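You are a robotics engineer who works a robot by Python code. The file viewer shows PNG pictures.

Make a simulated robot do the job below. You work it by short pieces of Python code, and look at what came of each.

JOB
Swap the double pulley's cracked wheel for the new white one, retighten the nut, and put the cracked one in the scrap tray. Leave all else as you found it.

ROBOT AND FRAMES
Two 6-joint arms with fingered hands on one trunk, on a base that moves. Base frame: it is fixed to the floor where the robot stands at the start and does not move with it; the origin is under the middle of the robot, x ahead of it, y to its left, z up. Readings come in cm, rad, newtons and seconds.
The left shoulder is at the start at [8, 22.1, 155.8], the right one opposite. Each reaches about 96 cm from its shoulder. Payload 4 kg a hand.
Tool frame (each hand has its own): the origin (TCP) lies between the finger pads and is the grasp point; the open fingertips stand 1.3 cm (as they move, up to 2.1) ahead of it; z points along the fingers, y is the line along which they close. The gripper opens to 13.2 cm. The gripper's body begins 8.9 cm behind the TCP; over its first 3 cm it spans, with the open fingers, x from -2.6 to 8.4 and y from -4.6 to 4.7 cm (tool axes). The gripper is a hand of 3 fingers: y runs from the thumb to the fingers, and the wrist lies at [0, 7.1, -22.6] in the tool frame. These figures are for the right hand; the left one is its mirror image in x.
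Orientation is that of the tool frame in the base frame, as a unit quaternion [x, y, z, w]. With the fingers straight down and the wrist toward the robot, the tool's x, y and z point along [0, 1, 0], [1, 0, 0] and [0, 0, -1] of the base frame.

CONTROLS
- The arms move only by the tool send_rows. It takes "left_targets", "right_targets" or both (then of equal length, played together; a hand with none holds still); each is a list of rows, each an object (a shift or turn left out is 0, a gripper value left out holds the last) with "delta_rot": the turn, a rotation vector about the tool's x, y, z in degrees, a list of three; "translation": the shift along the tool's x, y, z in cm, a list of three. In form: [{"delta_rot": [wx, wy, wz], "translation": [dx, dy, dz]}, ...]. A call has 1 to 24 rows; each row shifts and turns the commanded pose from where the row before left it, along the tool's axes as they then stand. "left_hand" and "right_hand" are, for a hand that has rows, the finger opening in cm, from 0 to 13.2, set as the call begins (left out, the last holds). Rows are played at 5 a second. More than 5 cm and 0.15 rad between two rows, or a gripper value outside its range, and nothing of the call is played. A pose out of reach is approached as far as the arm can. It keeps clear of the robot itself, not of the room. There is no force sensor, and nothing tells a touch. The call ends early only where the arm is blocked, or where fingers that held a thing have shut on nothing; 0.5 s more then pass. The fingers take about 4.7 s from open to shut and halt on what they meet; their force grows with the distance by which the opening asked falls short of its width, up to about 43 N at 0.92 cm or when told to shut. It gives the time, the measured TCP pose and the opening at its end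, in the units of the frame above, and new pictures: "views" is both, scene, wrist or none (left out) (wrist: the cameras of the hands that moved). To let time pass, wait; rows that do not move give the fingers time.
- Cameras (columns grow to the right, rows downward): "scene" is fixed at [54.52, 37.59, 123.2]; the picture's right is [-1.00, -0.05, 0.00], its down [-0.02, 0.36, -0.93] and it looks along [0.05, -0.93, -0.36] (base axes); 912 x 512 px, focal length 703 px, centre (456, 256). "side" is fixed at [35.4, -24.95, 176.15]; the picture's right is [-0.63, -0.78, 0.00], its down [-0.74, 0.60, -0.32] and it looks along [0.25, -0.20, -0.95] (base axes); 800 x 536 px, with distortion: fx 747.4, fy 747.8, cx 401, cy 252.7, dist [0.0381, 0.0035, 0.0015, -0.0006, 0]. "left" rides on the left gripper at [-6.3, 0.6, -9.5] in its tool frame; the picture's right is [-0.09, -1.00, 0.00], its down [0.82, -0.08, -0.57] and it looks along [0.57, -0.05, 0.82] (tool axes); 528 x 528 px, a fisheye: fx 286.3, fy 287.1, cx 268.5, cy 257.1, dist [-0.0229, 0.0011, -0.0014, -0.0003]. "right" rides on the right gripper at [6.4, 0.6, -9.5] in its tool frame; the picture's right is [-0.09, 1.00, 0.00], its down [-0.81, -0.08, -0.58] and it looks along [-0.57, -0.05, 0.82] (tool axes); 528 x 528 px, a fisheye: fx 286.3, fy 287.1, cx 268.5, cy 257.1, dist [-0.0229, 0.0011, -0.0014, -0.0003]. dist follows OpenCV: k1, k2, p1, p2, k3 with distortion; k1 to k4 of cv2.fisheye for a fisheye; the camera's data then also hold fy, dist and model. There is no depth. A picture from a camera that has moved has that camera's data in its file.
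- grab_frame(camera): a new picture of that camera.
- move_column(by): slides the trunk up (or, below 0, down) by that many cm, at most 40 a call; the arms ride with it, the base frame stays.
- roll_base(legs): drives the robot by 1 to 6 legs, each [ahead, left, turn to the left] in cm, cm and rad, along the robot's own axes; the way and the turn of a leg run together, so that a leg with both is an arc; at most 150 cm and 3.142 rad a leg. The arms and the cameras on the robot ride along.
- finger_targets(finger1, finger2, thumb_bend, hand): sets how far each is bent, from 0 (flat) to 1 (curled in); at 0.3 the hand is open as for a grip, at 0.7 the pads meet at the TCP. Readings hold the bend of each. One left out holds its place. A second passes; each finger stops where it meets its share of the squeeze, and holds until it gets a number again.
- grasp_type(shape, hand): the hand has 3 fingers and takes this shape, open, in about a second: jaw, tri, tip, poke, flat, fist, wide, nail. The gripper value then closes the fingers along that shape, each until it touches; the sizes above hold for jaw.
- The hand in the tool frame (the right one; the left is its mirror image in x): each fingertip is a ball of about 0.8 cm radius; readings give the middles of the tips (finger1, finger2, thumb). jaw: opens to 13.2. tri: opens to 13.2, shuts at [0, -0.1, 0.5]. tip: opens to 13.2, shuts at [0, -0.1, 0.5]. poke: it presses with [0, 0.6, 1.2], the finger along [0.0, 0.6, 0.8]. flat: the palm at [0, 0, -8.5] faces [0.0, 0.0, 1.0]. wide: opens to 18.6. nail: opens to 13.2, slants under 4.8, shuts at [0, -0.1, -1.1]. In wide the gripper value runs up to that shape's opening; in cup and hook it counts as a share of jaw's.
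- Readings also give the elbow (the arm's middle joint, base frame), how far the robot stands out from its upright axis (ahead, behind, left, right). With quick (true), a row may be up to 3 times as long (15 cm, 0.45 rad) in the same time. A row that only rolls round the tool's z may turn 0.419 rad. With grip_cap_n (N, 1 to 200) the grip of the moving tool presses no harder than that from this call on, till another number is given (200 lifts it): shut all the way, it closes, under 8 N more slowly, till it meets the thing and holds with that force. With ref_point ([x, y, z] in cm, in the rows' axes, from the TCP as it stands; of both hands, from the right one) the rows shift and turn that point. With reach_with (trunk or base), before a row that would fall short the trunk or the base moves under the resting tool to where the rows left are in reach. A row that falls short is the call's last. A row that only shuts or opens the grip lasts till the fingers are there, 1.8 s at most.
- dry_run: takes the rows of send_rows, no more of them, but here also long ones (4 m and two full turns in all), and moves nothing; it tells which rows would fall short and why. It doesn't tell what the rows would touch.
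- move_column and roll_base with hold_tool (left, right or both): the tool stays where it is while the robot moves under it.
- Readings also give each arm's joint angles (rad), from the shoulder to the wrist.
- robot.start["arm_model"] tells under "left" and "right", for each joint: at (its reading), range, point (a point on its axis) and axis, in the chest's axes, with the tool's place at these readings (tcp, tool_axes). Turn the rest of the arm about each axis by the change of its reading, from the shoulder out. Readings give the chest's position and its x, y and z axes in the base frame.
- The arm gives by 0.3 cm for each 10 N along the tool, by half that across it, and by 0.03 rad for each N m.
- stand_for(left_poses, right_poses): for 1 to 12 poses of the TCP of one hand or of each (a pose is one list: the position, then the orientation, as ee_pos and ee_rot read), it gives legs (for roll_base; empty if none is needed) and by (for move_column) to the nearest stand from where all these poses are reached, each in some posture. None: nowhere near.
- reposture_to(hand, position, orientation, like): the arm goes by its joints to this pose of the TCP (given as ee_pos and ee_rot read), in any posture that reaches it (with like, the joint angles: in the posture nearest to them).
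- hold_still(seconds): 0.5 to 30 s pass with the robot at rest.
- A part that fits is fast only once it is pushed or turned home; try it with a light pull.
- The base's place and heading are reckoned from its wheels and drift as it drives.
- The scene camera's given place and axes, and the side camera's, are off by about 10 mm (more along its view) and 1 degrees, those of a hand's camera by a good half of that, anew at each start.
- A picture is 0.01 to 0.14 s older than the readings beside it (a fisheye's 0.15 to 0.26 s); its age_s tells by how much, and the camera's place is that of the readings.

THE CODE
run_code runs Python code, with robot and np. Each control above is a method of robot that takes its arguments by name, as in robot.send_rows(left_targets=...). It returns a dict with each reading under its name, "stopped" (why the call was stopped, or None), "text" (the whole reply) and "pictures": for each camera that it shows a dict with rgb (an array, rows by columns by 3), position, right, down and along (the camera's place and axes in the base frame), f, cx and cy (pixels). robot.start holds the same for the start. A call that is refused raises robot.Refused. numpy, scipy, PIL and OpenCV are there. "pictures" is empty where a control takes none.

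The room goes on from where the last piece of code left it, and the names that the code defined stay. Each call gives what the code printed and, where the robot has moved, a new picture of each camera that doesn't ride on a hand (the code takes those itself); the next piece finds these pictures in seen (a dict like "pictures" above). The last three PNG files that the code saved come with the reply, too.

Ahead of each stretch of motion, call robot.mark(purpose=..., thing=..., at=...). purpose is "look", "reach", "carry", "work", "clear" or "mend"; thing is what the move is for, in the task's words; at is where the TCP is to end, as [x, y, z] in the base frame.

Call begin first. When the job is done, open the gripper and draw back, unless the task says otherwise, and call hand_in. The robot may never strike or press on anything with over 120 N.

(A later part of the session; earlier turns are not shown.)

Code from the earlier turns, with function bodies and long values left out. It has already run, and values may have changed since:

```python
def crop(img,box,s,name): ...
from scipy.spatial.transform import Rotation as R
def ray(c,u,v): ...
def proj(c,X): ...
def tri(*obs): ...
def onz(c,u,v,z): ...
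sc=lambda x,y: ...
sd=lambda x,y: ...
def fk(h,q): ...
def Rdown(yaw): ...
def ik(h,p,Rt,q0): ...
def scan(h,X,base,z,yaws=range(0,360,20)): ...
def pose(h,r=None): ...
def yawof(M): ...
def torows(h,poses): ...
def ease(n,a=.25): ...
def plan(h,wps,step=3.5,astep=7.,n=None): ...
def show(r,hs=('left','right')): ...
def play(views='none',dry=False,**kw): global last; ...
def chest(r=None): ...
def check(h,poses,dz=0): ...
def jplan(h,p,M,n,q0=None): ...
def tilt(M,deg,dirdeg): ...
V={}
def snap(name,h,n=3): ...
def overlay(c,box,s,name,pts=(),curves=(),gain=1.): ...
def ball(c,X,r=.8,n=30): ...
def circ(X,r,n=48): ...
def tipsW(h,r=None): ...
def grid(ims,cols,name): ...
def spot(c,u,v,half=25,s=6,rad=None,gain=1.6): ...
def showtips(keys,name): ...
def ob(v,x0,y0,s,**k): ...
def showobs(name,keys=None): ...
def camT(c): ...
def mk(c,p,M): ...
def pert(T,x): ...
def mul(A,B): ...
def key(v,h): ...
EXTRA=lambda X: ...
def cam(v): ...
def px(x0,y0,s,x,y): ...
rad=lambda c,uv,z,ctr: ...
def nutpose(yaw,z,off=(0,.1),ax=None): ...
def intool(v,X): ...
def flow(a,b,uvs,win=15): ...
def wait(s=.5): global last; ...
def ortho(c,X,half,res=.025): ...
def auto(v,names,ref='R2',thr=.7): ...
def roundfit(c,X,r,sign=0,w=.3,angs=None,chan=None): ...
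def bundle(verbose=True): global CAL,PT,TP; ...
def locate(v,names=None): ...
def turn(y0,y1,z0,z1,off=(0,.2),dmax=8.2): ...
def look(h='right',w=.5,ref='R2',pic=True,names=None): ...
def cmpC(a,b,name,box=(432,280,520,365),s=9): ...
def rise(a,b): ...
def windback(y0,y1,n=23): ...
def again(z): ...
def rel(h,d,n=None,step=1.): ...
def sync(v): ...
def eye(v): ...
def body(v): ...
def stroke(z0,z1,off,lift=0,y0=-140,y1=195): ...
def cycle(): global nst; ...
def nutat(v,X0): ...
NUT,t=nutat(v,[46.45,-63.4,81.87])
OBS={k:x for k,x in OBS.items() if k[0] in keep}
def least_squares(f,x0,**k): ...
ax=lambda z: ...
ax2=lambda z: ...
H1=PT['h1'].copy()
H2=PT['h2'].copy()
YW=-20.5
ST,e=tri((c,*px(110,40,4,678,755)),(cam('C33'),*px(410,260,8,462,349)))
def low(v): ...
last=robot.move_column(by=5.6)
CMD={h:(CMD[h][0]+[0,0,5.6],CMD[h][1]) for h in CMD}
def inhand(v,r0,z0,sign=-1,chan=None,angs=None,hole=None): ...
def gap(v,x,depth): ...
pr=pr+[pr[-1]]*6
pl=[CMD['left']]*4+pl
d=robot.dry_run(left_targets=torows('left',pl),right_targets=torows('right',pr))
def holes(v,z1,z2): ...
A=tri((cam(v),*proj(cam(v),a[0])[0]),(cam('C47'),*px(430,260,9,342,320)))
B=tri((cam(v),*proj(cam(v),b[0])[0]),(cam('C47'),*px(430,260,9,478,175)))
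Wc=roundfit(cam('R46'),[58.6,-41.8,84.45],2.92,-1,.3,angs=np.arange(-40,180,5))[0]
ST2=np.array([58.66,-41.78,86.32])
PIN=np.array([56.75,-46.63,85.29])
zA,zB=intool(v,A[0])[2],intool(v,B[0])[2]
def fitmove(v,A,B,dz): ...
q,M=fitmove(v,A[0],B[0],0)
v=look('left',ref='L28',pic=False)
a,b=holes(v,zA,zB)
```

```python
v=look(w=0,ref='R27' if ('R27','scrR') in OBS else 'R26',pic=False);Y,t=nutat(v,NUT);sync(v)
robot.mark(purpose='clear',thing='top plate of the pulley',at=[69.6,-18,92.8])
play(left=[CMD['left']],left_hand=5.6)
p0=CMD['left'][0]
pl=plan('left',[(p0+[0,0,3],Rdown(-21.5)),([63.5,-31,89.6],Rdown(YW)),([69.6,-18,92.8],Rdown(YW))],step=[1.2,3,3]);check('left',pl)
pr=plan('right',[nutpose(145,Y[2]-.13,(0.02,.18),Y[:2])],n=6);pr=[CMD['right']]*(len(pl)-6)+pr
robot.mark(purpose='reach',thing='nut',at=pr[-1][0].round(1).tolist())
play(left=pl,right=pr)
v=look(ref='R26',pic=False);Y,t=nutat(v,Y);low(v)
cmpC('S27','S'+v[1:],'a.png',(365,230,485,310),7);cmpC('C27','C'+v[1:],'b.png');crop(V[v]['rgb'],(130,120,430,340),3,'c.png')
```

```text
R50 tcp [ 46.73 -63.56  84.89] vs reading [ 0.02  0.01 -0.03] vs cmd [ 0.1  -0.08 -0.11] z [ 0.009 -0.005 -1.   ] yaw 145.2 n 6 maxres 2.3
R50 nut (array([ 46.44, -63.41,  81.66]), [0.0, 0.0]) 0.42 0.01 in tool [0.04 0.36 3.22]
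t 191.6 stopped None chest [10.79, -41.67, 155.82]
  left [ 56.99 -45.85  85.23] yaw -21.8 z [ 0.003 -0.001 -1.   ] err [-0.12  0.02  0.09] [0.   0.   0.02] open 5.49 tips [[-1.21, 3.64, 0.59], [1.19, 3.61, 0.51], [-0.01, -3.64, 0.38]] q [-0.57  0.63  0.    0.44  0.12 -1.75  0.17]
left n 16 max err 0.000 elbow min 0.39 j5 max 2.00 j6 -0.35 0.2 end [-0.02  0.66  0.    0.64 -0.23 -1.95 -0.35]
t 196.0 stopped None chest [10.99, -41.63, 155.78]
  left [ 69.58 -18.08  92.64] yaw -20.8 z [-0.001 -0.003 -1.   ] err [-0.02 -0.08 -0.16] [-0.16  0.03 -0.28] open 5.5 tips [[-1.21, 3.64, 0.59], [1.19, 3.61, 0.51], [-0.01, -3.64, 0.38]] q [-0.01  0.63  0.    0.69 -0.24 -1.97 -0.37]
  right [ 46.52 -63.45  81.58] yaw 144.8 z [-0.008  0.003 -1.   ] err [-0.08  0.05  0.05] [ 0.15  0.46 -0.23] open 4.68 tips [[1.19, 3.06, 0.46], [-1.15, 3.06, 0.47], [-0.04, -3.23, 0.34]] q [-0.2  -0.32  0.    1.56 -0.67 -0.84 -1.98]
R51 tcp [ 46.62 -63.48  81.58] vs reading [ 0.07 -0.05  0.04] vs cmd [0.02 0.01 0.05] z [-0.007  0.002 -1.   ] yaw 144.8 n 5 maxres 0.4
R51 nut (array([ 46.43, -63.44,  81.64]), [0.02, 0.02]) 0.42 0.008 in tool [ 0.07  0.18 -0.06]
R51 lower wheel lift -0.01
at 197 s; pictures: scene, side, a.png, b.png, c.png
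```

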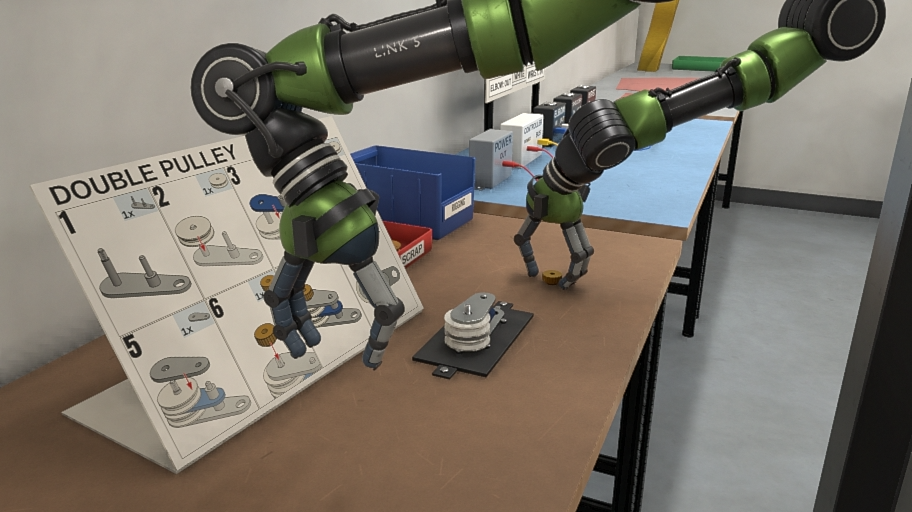

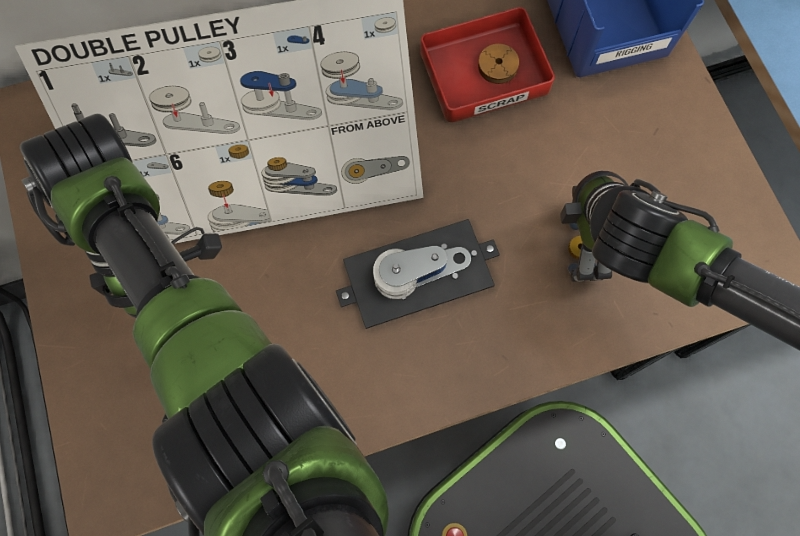

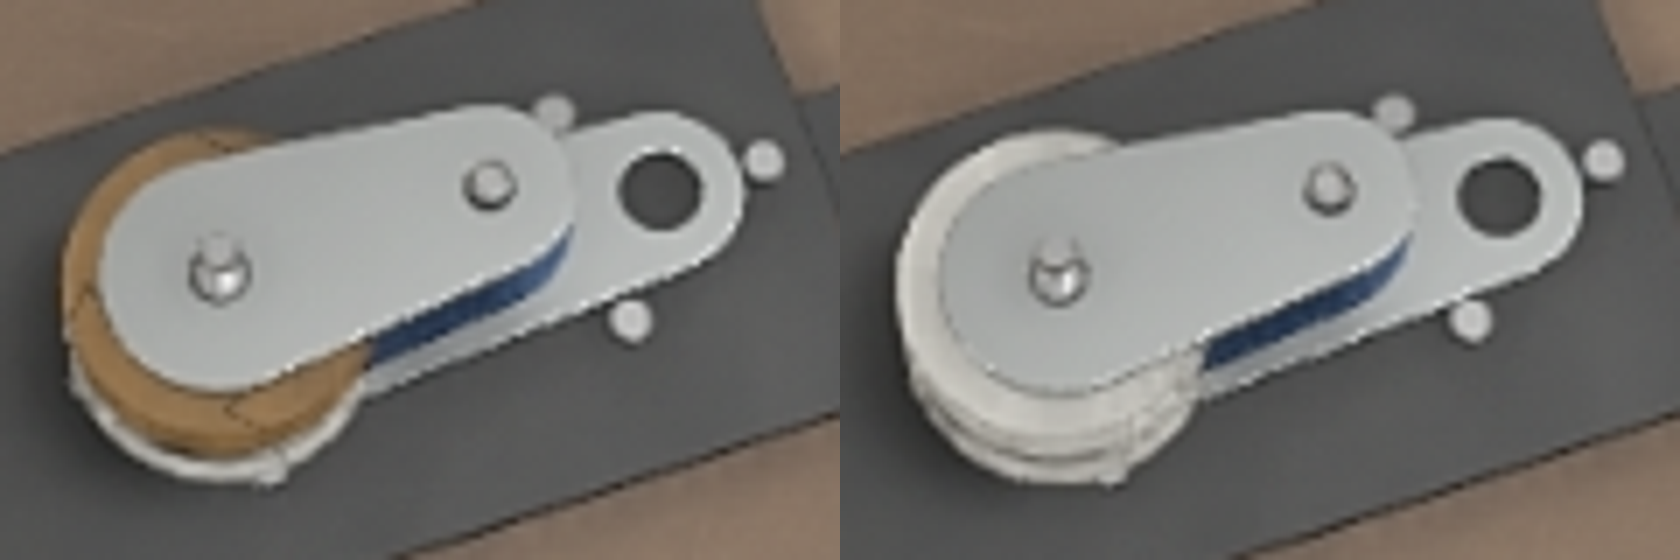

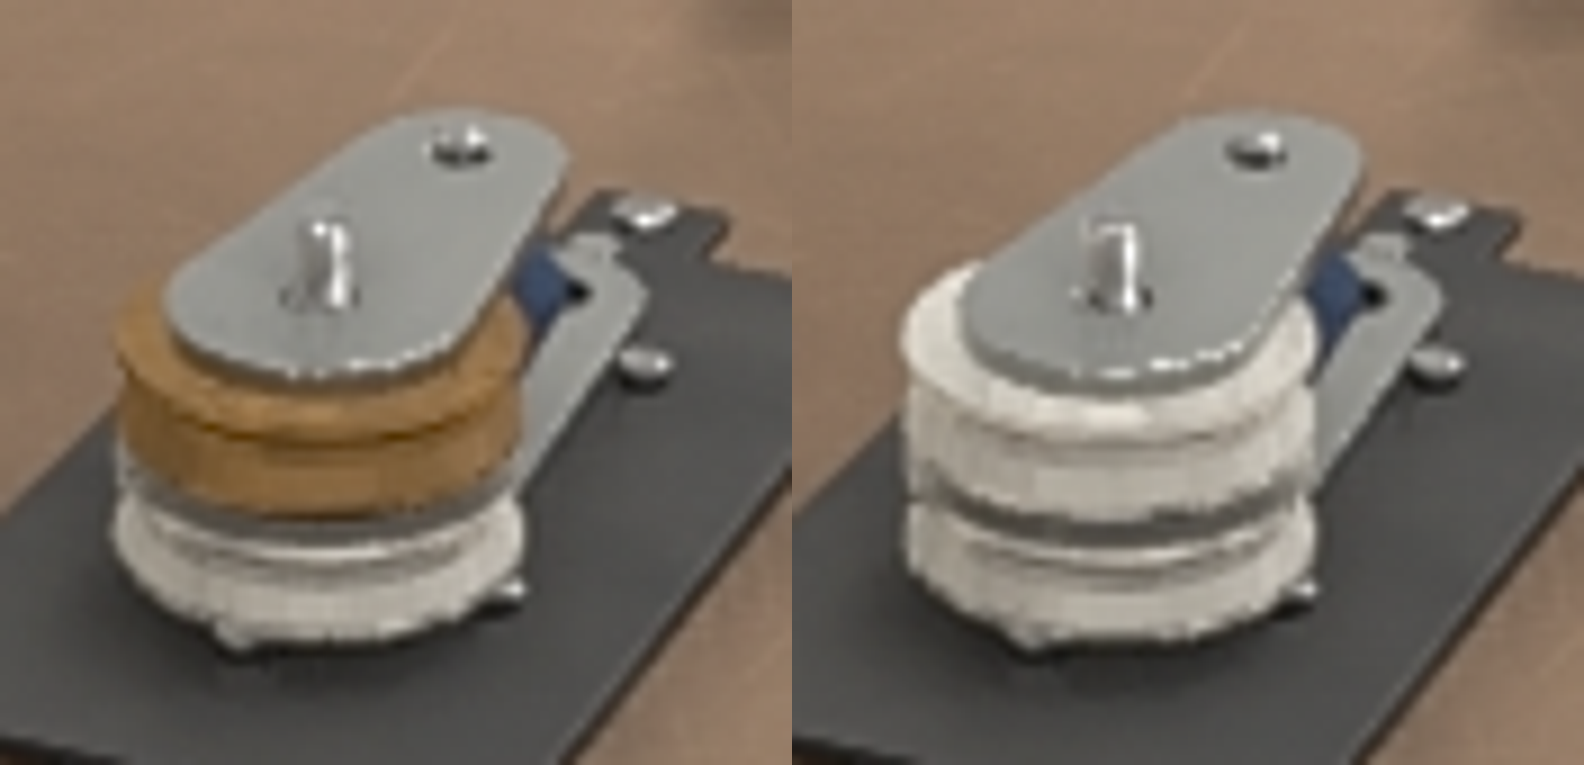

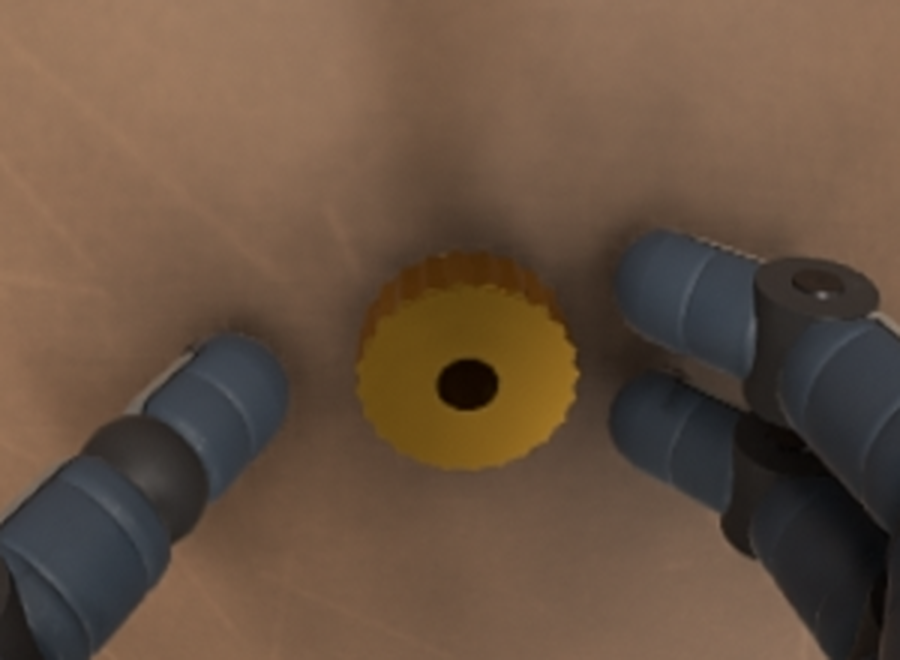

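```python
uv=proj(cam('S51'),ST)[0];f1=flow(V['S27'],V['S51'],[uv+[0,1.5]],win=9)[0];print(f1,onz(cam('S51'),*(uv+f1),86.32)-ST)
grid([spot(V[k],*proj(cam(k),ST)[0],half=9,s=20,gain=1) for k in('S27','S38','S51','C27','C38','C51')],3,'c.png')
sync(v);play(right=[CMD['right']],right_hand=0,grip_cap_n=20)
v=look(ref='R26',pic=False);Y,t=nutat(v,Y)
assert abs(t[0])<.25 and 1.8<last['right_opening']<2.6
robot.mark(purpose='carry',thing='nut',at=[58.8,-41.75,87.1])
p0=CMD['right'][0]
pr=plan('right',[(p0+[0.1,.2,1.8],Rdown(145)),([52,-54,87.8],Rdown(170)),([57.5,-44,89.2],Rdown(191)),nutpose(195,88.4,t[:2],np.array([58.6,-41.8]))],step=[1.2,3,3,1.4]);check('right',pr)
play(right=pr);v=look(pic=False);Y,t=nutat(v,88.5);eye(v)
an2=np.r_[np.arange(75,105,4),np.arange(150,255,4),np.arange(305,390,4)]
for k in('R8','R25',v): xn=inhand(k,1.47,-.15,chan=[1,0,-1],angs=an2[an2<256],hole=.42)
cmpC('R25',v,'a.png',(200,120,400,310),4);cmpC('C25','C'+v[1:],'b.png',(430,260,520,360),9)
```

```text
[-0.1361084   0.19195557] [-0.0089197   0.02911421  0.        ]
t 198.6 stopped None chest [10.99, -41.63, 155.78]
  right [ 46.51 -63.46  81.57] yaw 144.8 z [-0.008  0.003 -1.   ] err [-0.11  0.02 -0.01] [ 0.05  0.08 -0.01] open 2.2 tips [[1.22, 2.07, 0.54], [-1.19, 1.8, 0.47], [-0.01, -1.65, 0.31]] q [-0.2  -0.32  0.    1.56 -0.67 -0.84 -1.98]
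R52 tcp [ 46.63 -63.46  81.56] vs reading [ 0.08 -0.02  0.03] vs cmd [ 0.01  0.02 -0.02] z [-0.007  0.001 -1.   ] yaw 144.8 n 5 maxres 0.3
R52 nut (array([ 46.31, -63.35,  81.71]), [0.02, 0.02]) 0.42 0.008 in tool [ 0.09  0.33 -0.15]
right n 14 max err 0.000 elbow min 1.41 j5 max 0.88 j6 -2.75 -2.0 end [-0.54  0.05  0.    1.41 -0.25 -0.8  -2.75]
t 202.5 stopped None chest [11.08, -41.6, 155.76]
  right [ 58.75 -41.45  88.52] yaw -164.9 z [ 0.004  0.005 -1.   ] err [-0.14  0.18  0.12] [ 0.27 -0.21  0.11] open 2.19 tips [[1.22, 2.08, 0.49], [-1.19, 1.8, 0.47], [-0.01, -1.65, 0.31]] q [-0.55  0.04  0.    1.43 -0.25 -0.8  -2.74]
R53 tcp [ 58.85 -41.56  88.54] vs reading [ 0.13 -0.09  0.06] vs cmd [-0.04  0.06  0.14] z [ 0.001  0.001 -1.   ] yaw -165.1 n 6 maxres 0.5
R53 nut (array([ 58.55, -41.74,  88.65]), [0.0, 0.0]) 0.44 0.008 in tool [ 0.09  0.34 -0.12]
R53 eye u,w -0.05 -0.05 0.81 0.009
R8 in hand [ 0.13  0.24 -0.35] tilt deg [0.5 0.4] 0.012
R25 in hand [ 0.15  0.23 -0.39] tilt deg [4.9 1.7] 0.009
R53 in hand [ 0.12  0.34 -0.15] tilt deg [ 3.3 -1.5] 0.011
at 203 s; pictures: scene, side, c.png, a.png, b.png
```

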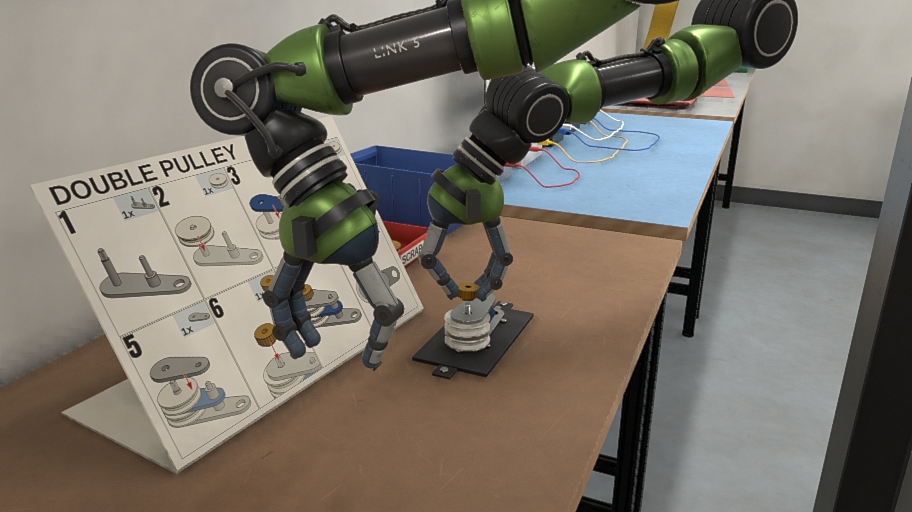

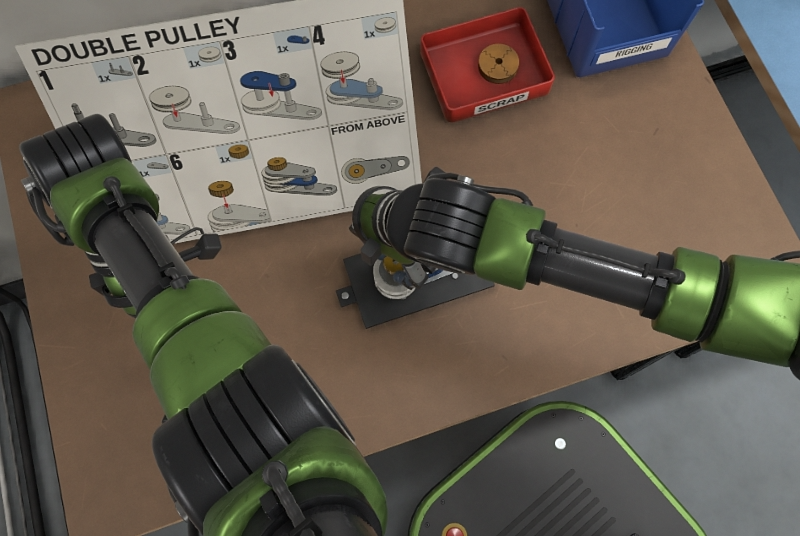

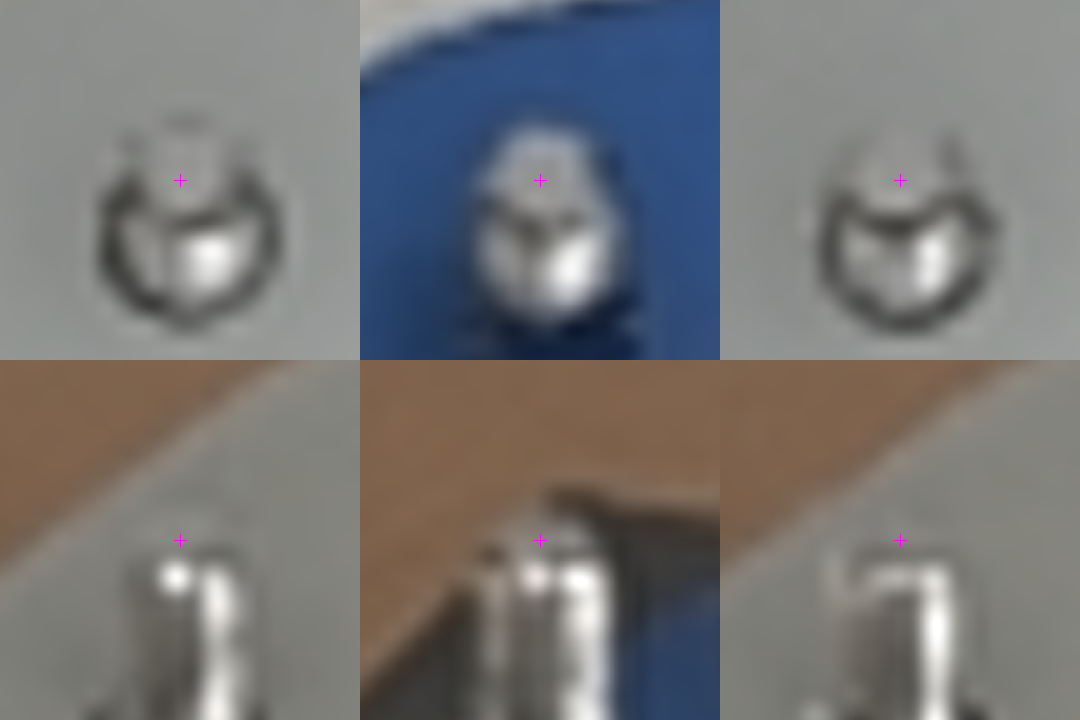

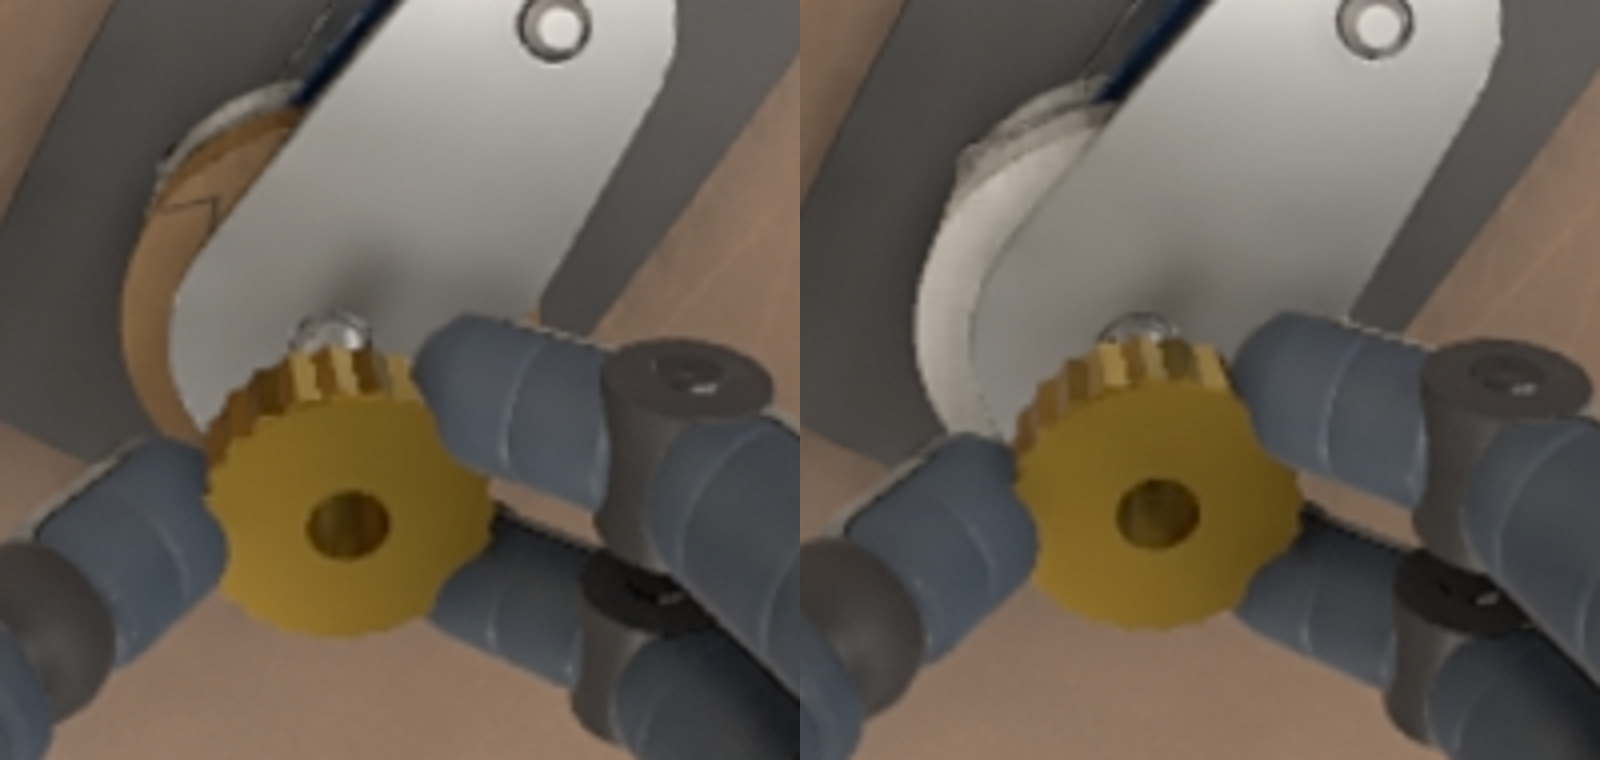

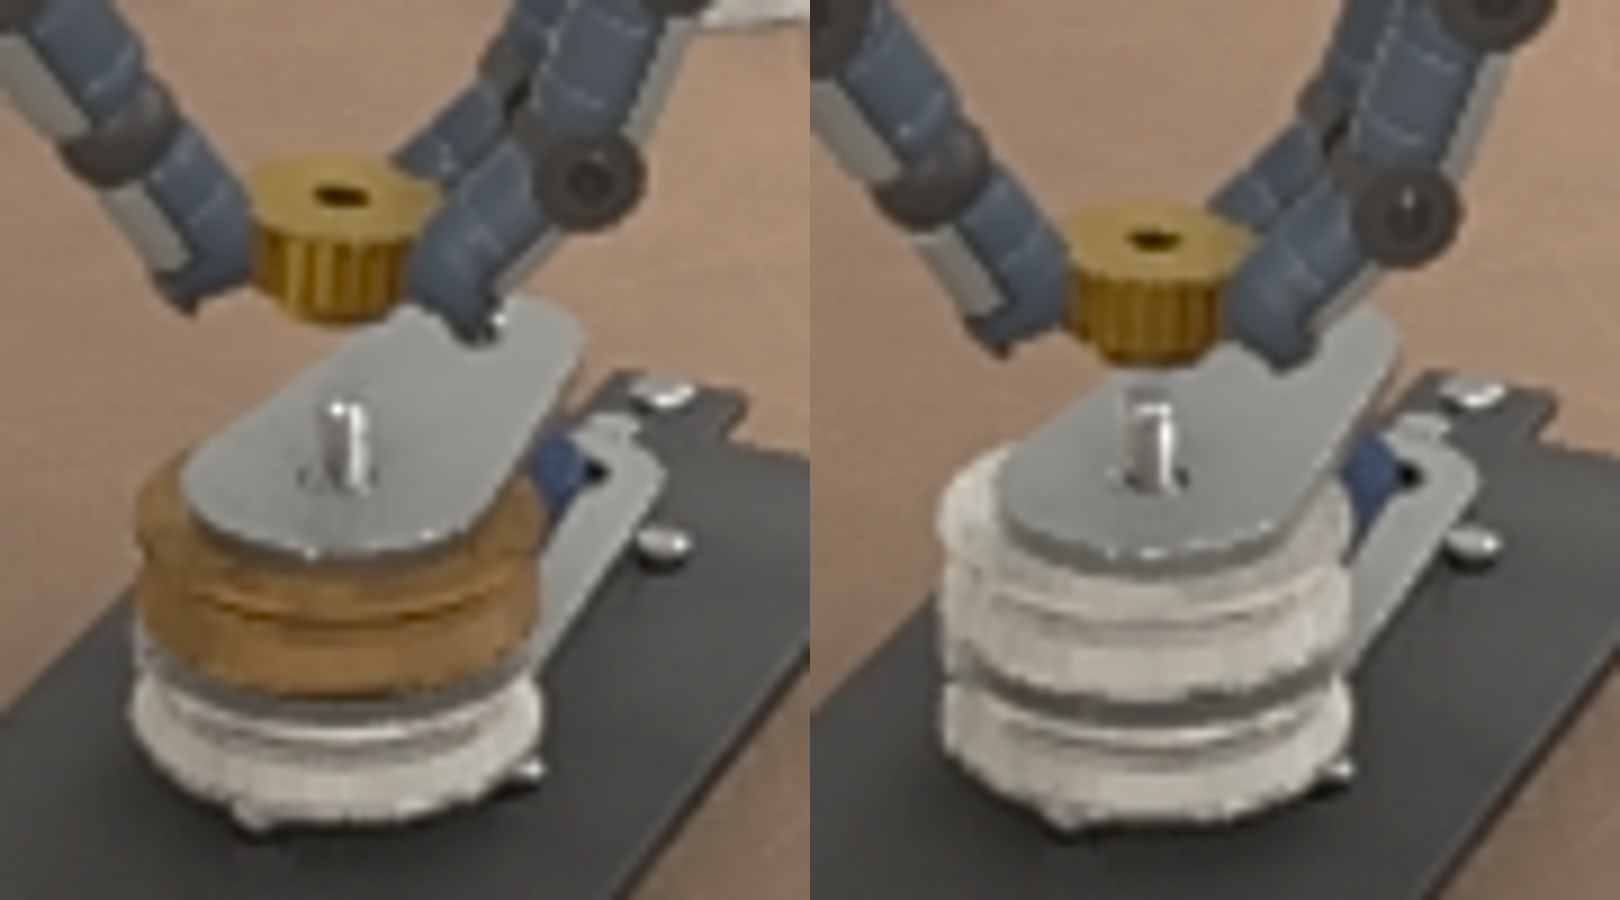

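```python
sync(v);AX=np.array([58.61,-41.78])
Rt=R.from_rotvec([-2.8,1.0,0],degrees=True).as_matrix();tn=t.copy()
def npose(yaw,ztop,Rt=np.eye(3),t=None):
    M=Rdown(yaw)@Rt;return np.r_[AX,ztop]-M@(tn if t is None else t),M
play(right=plan('right',[npose(195,88.12,Rt)],n=3));v=look(pic=False);Y,t=nutat(v,88.1);xn=inhand(v,1.47,-.15,chan=[1,0,-1],angs=an2[an2<256],hole=.42)
cmpC('C53','C'+v[1:],'c.png',(445,280,495,325),16)
d=AX-Y[:2];print(d);assert abs(d).max()<.15
sync(v);p0,M0=CMD['right'];d=np.r_[d,0]
play(right=plan('right',[(p0+d-[0,0,.12],M0),(p0+d+[0,0,87.35-Y[2]],M0)],n=6));v=look(pic=False);Y,t=nutat(v,87.4);xn=inhand(v,1.47,-.15,chan=[1,0,-1],angs=an2[an2<256],hole=.42);eye(v);low(v)
cmpC('R23',v,'a.png',(200,120,400,310),4);cmpC('C23','C'+v[1:],'b.png',(430,260,520,360),9)
```

```text
t 204.1 stopped None chest [11.11, -41.58, 155.76]
  right [ 58.92 -41.51  87.98] yaw -165.0 z [-0.047 -0.025 -0.999] err [ 0.01  0.1  -0.01] [ 0.28  0.23 -0.06] open 2.19 tips [[1.22, 2.08, 0.49], [-1.19, 1.8, 0.47], [-0.01, -1.65, 0.31]] q [-0.55  0.08  0.    1.38 -0.24 -0.84 -2.76]
R54 tcp [ 58.9  -41.61  87.98] vs reading [-0.   -0.06  0.04] vs cmd [-0.01 -0.   -0.01] z [-0.047 -0.027 -0.999] yaw -165.1 n 5 maxres 0.2
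R54 nut (array([ 58.59, -41.77,  88.1 ]), [0.01, 0.01]) 0.43 0.007 in tool [ 0.08  0.34 -0.11]
R54 in hand [ 0.16  0.33 -0.22] tilt deg [ 3.2 -0.8] 0.012
[ 0.02 -0.01]
t 206.0 stopped None chest [11.1, -41.58, 155.76]
  right [ 58.83 -41.52  87.37] yaw -165.0 z [-0.047 -0.025 -0.999] err [-0.09  0.1   0.14] [ 0.15 -0.04  0.07] open 2.21 tips [[1.21, 1.89, 0.53], [-1.19, 1.8, 0.47], [0.02, -1.73, 0.27]] q [-0.55  0.08  0.    1.35 -0.25 -0.82 -2.75]
R55 tcp [ 58.87 -41.62  87.24] vs reading [ 0.02 -0.07 -0.08] vs cmd [-0.05 -0.01  0.01] z [-0.046 -0.027 -0.999] yaw -165.0 n 6 maxres 0.5
R55 nut (array([ 58.67, -41.77,  87.38]), [0.01, 0.01]) 0.42 0.008 in tool [ 0.09  0.23 -0.13]
R55 in hand [ 0.18  0.24 -0.28] tilt deg [2.  1.2] 0.015
R55 eye u,w -0.04 -0.06 0.81 0.009
R55 lower wheel lift -0.01
at 207 s; pictures: scene, side, c.png, a.png, b.png
```

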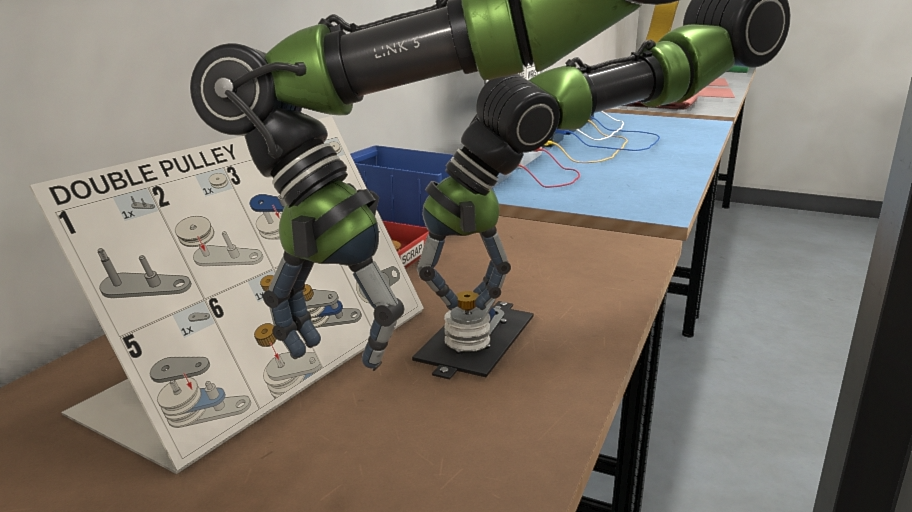

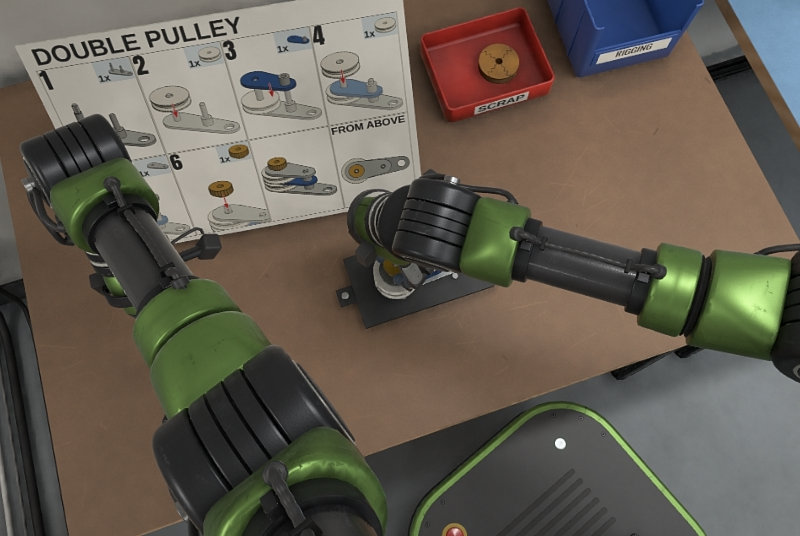

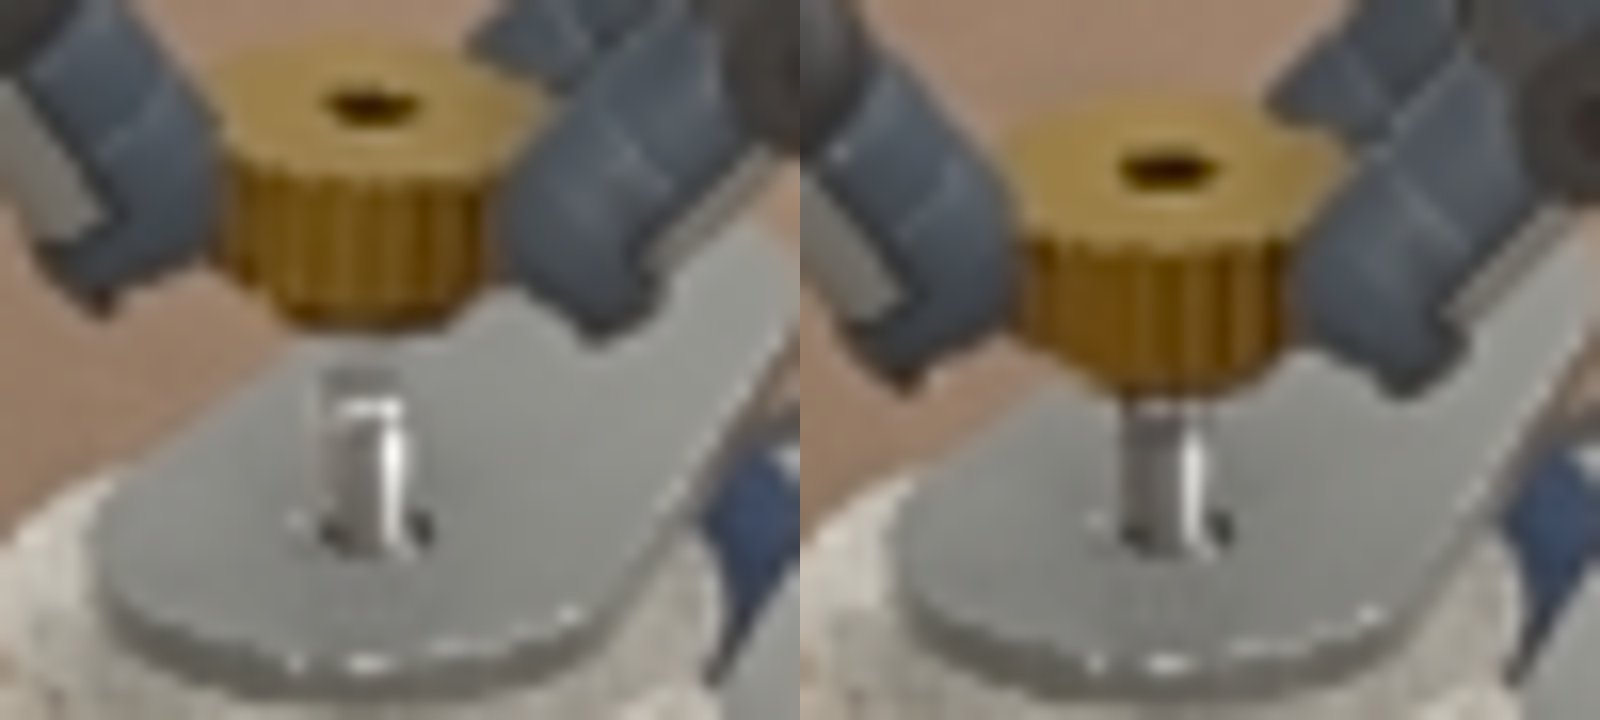

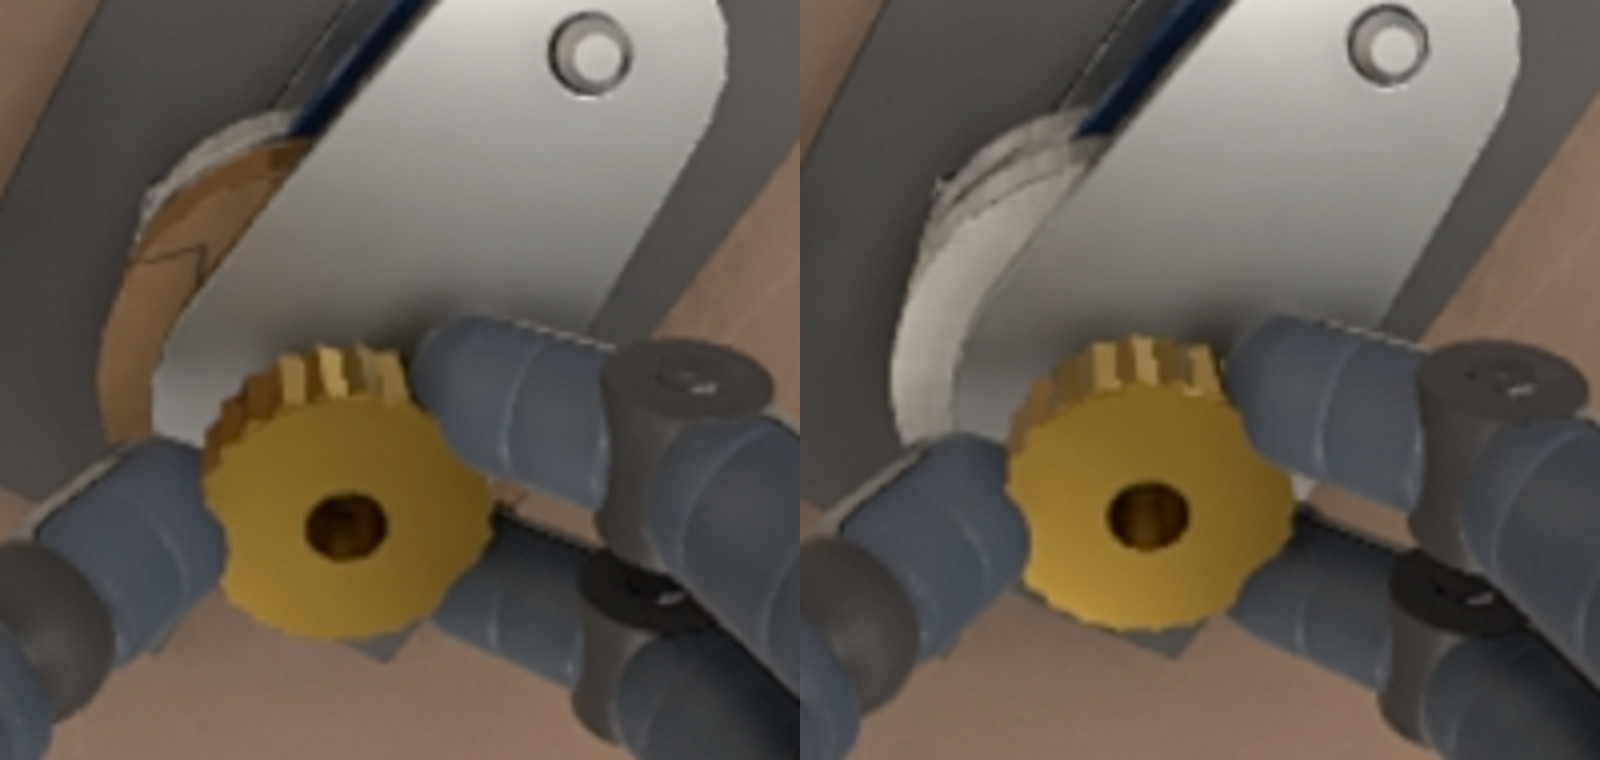

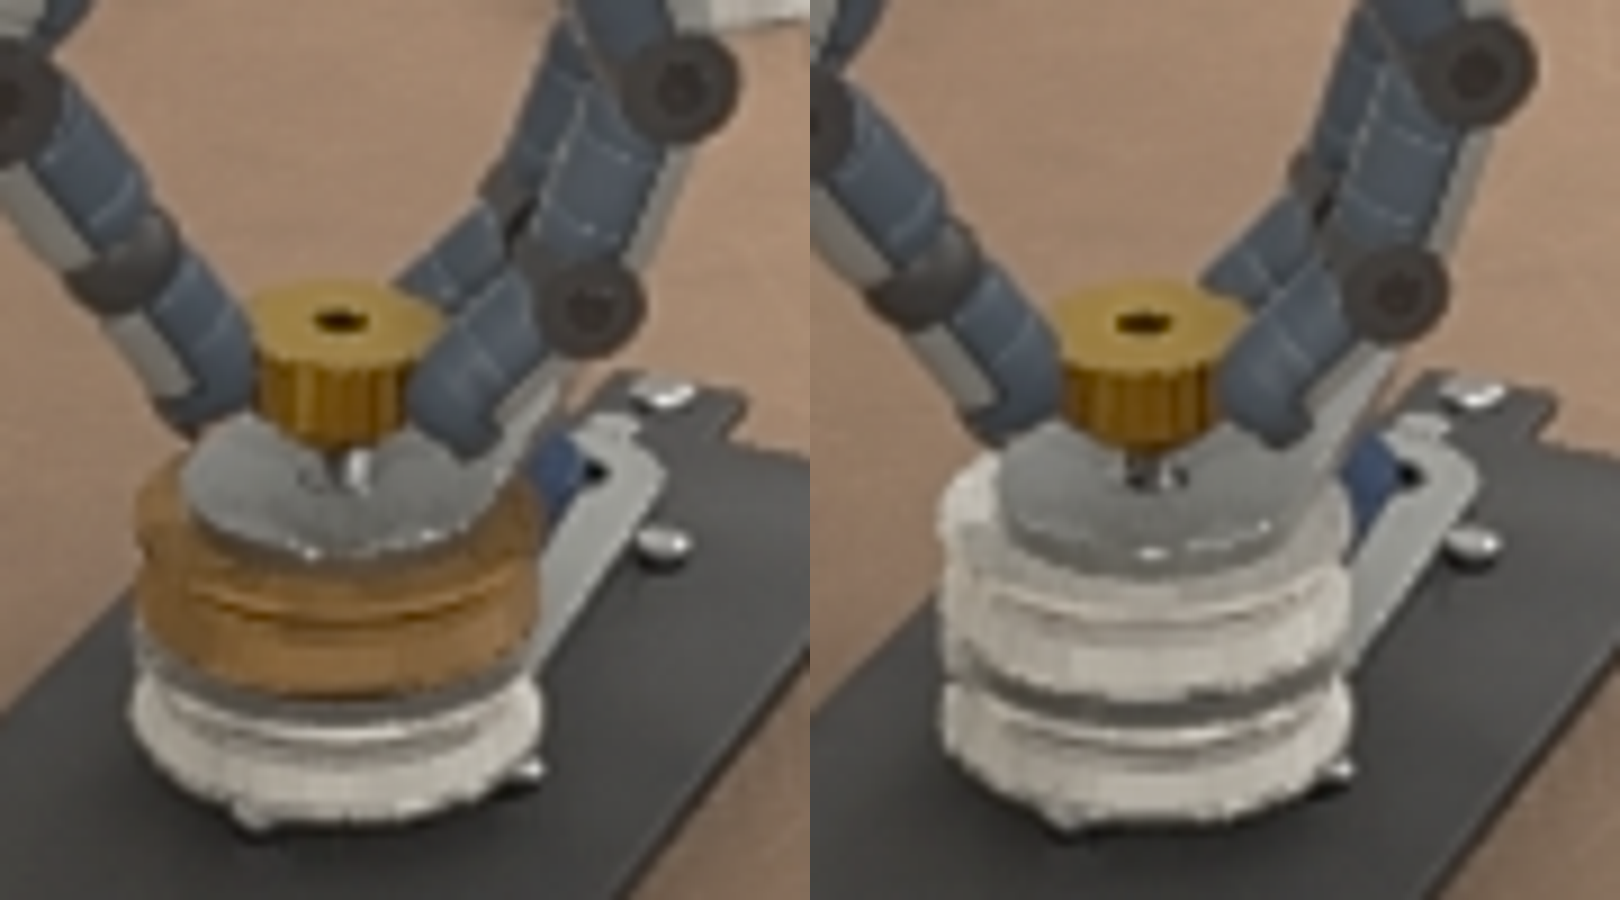

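```python
sync(v);tn=t.copy();AX=np.array([58.6,-41.81]);Rt=R.from_rotvec([-2.0,0,0],degrees=True).as_matrix()
def cw(y0,y1,z0,Rt=np.eye(3),dmax=8.1,pre=[]):
    n=int(np.ceil(abs(y1-y0)/dmax*1.1));pr=pre+[npose(y0+(y1-y0)*k,z0+(y1-y0)*k*.125/360,Rt) for k in ease(n,.1)]
    m=-(-len(pr)//(-(-len(pr)//24)))
    for i in range(0,len(pr),m):
        r=play(right=pr[i:i+m]);assert not r['stopped']
robot.mark(purpose='work',thing='nut (tighten)',at=[58.7,-41.7,86.55])
cw(195,-140,87.02,Rt,pre=plan('right',[npose(195,87.02,Rt)],n=2))
v=look(ref='R4',pic=False);Y,t=nutat(v,87.1);eye(v);low(v)
cmpC('R20',v,'a.png',(200,120,400,310),4);cmpC('C20','C'+v[1:],'b.png',(430,260,520,360),9)
```

```text
t 211.9 stopped None chest [11.06, -41.59, 155.93]
  right [ 58.54 -41.96  86.93] yaw 35.7 z [ 0.025  0.01  -1.   ] err [0.07 0.06 0.1 ] [-0.62  0.19  0.39] open 2.13 tips [[1.15, 1.86, 0.38], [-1.2, 1.64, 0.43], [-0.04, -1.74, 0.38]] q [-0.52  0.47  0.    0.78 -0.08 -1.92 -0.1 ]
t 217.1 stopped None chest [11.02, -41.64, 155.93]
  right [ 58.67 -41.47  86.75] yaw -139.5 z [-0.023 -0.022 -0.999] err [-0.05  0.12 -0.02] [ 0.02 -0.18  0.46] open 2.1 tips [[1.15, 1.86, 0.38], [-1.2, 1.64, 0.43], [-0.04, -1.74, 0.38]] q [-0.48  0.07  0.    1.35  0.2  -0.77  2.81]
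R56 tcp [ 58.74 -41.63  86.87] vs reading [ 0.05 -0.14  0.07] vs cmd [ 0.03 -0.04  0.1 ] z [-0.021 -0.024 -0.999] yaw -139.5 n 8 maxres 0.8
R56 nut (array([ 58.65, -41.84,  87.05]), [0.02, 0.02]) 0.43 0.008 in tool [ 0.1   0.21 -0.18]
R56 eye u,w 0.01 -0.11 0.81 0.011
R56 lower wheel lift 0.00
at 218 s; pictures: scene, side, a.png, b.png
```

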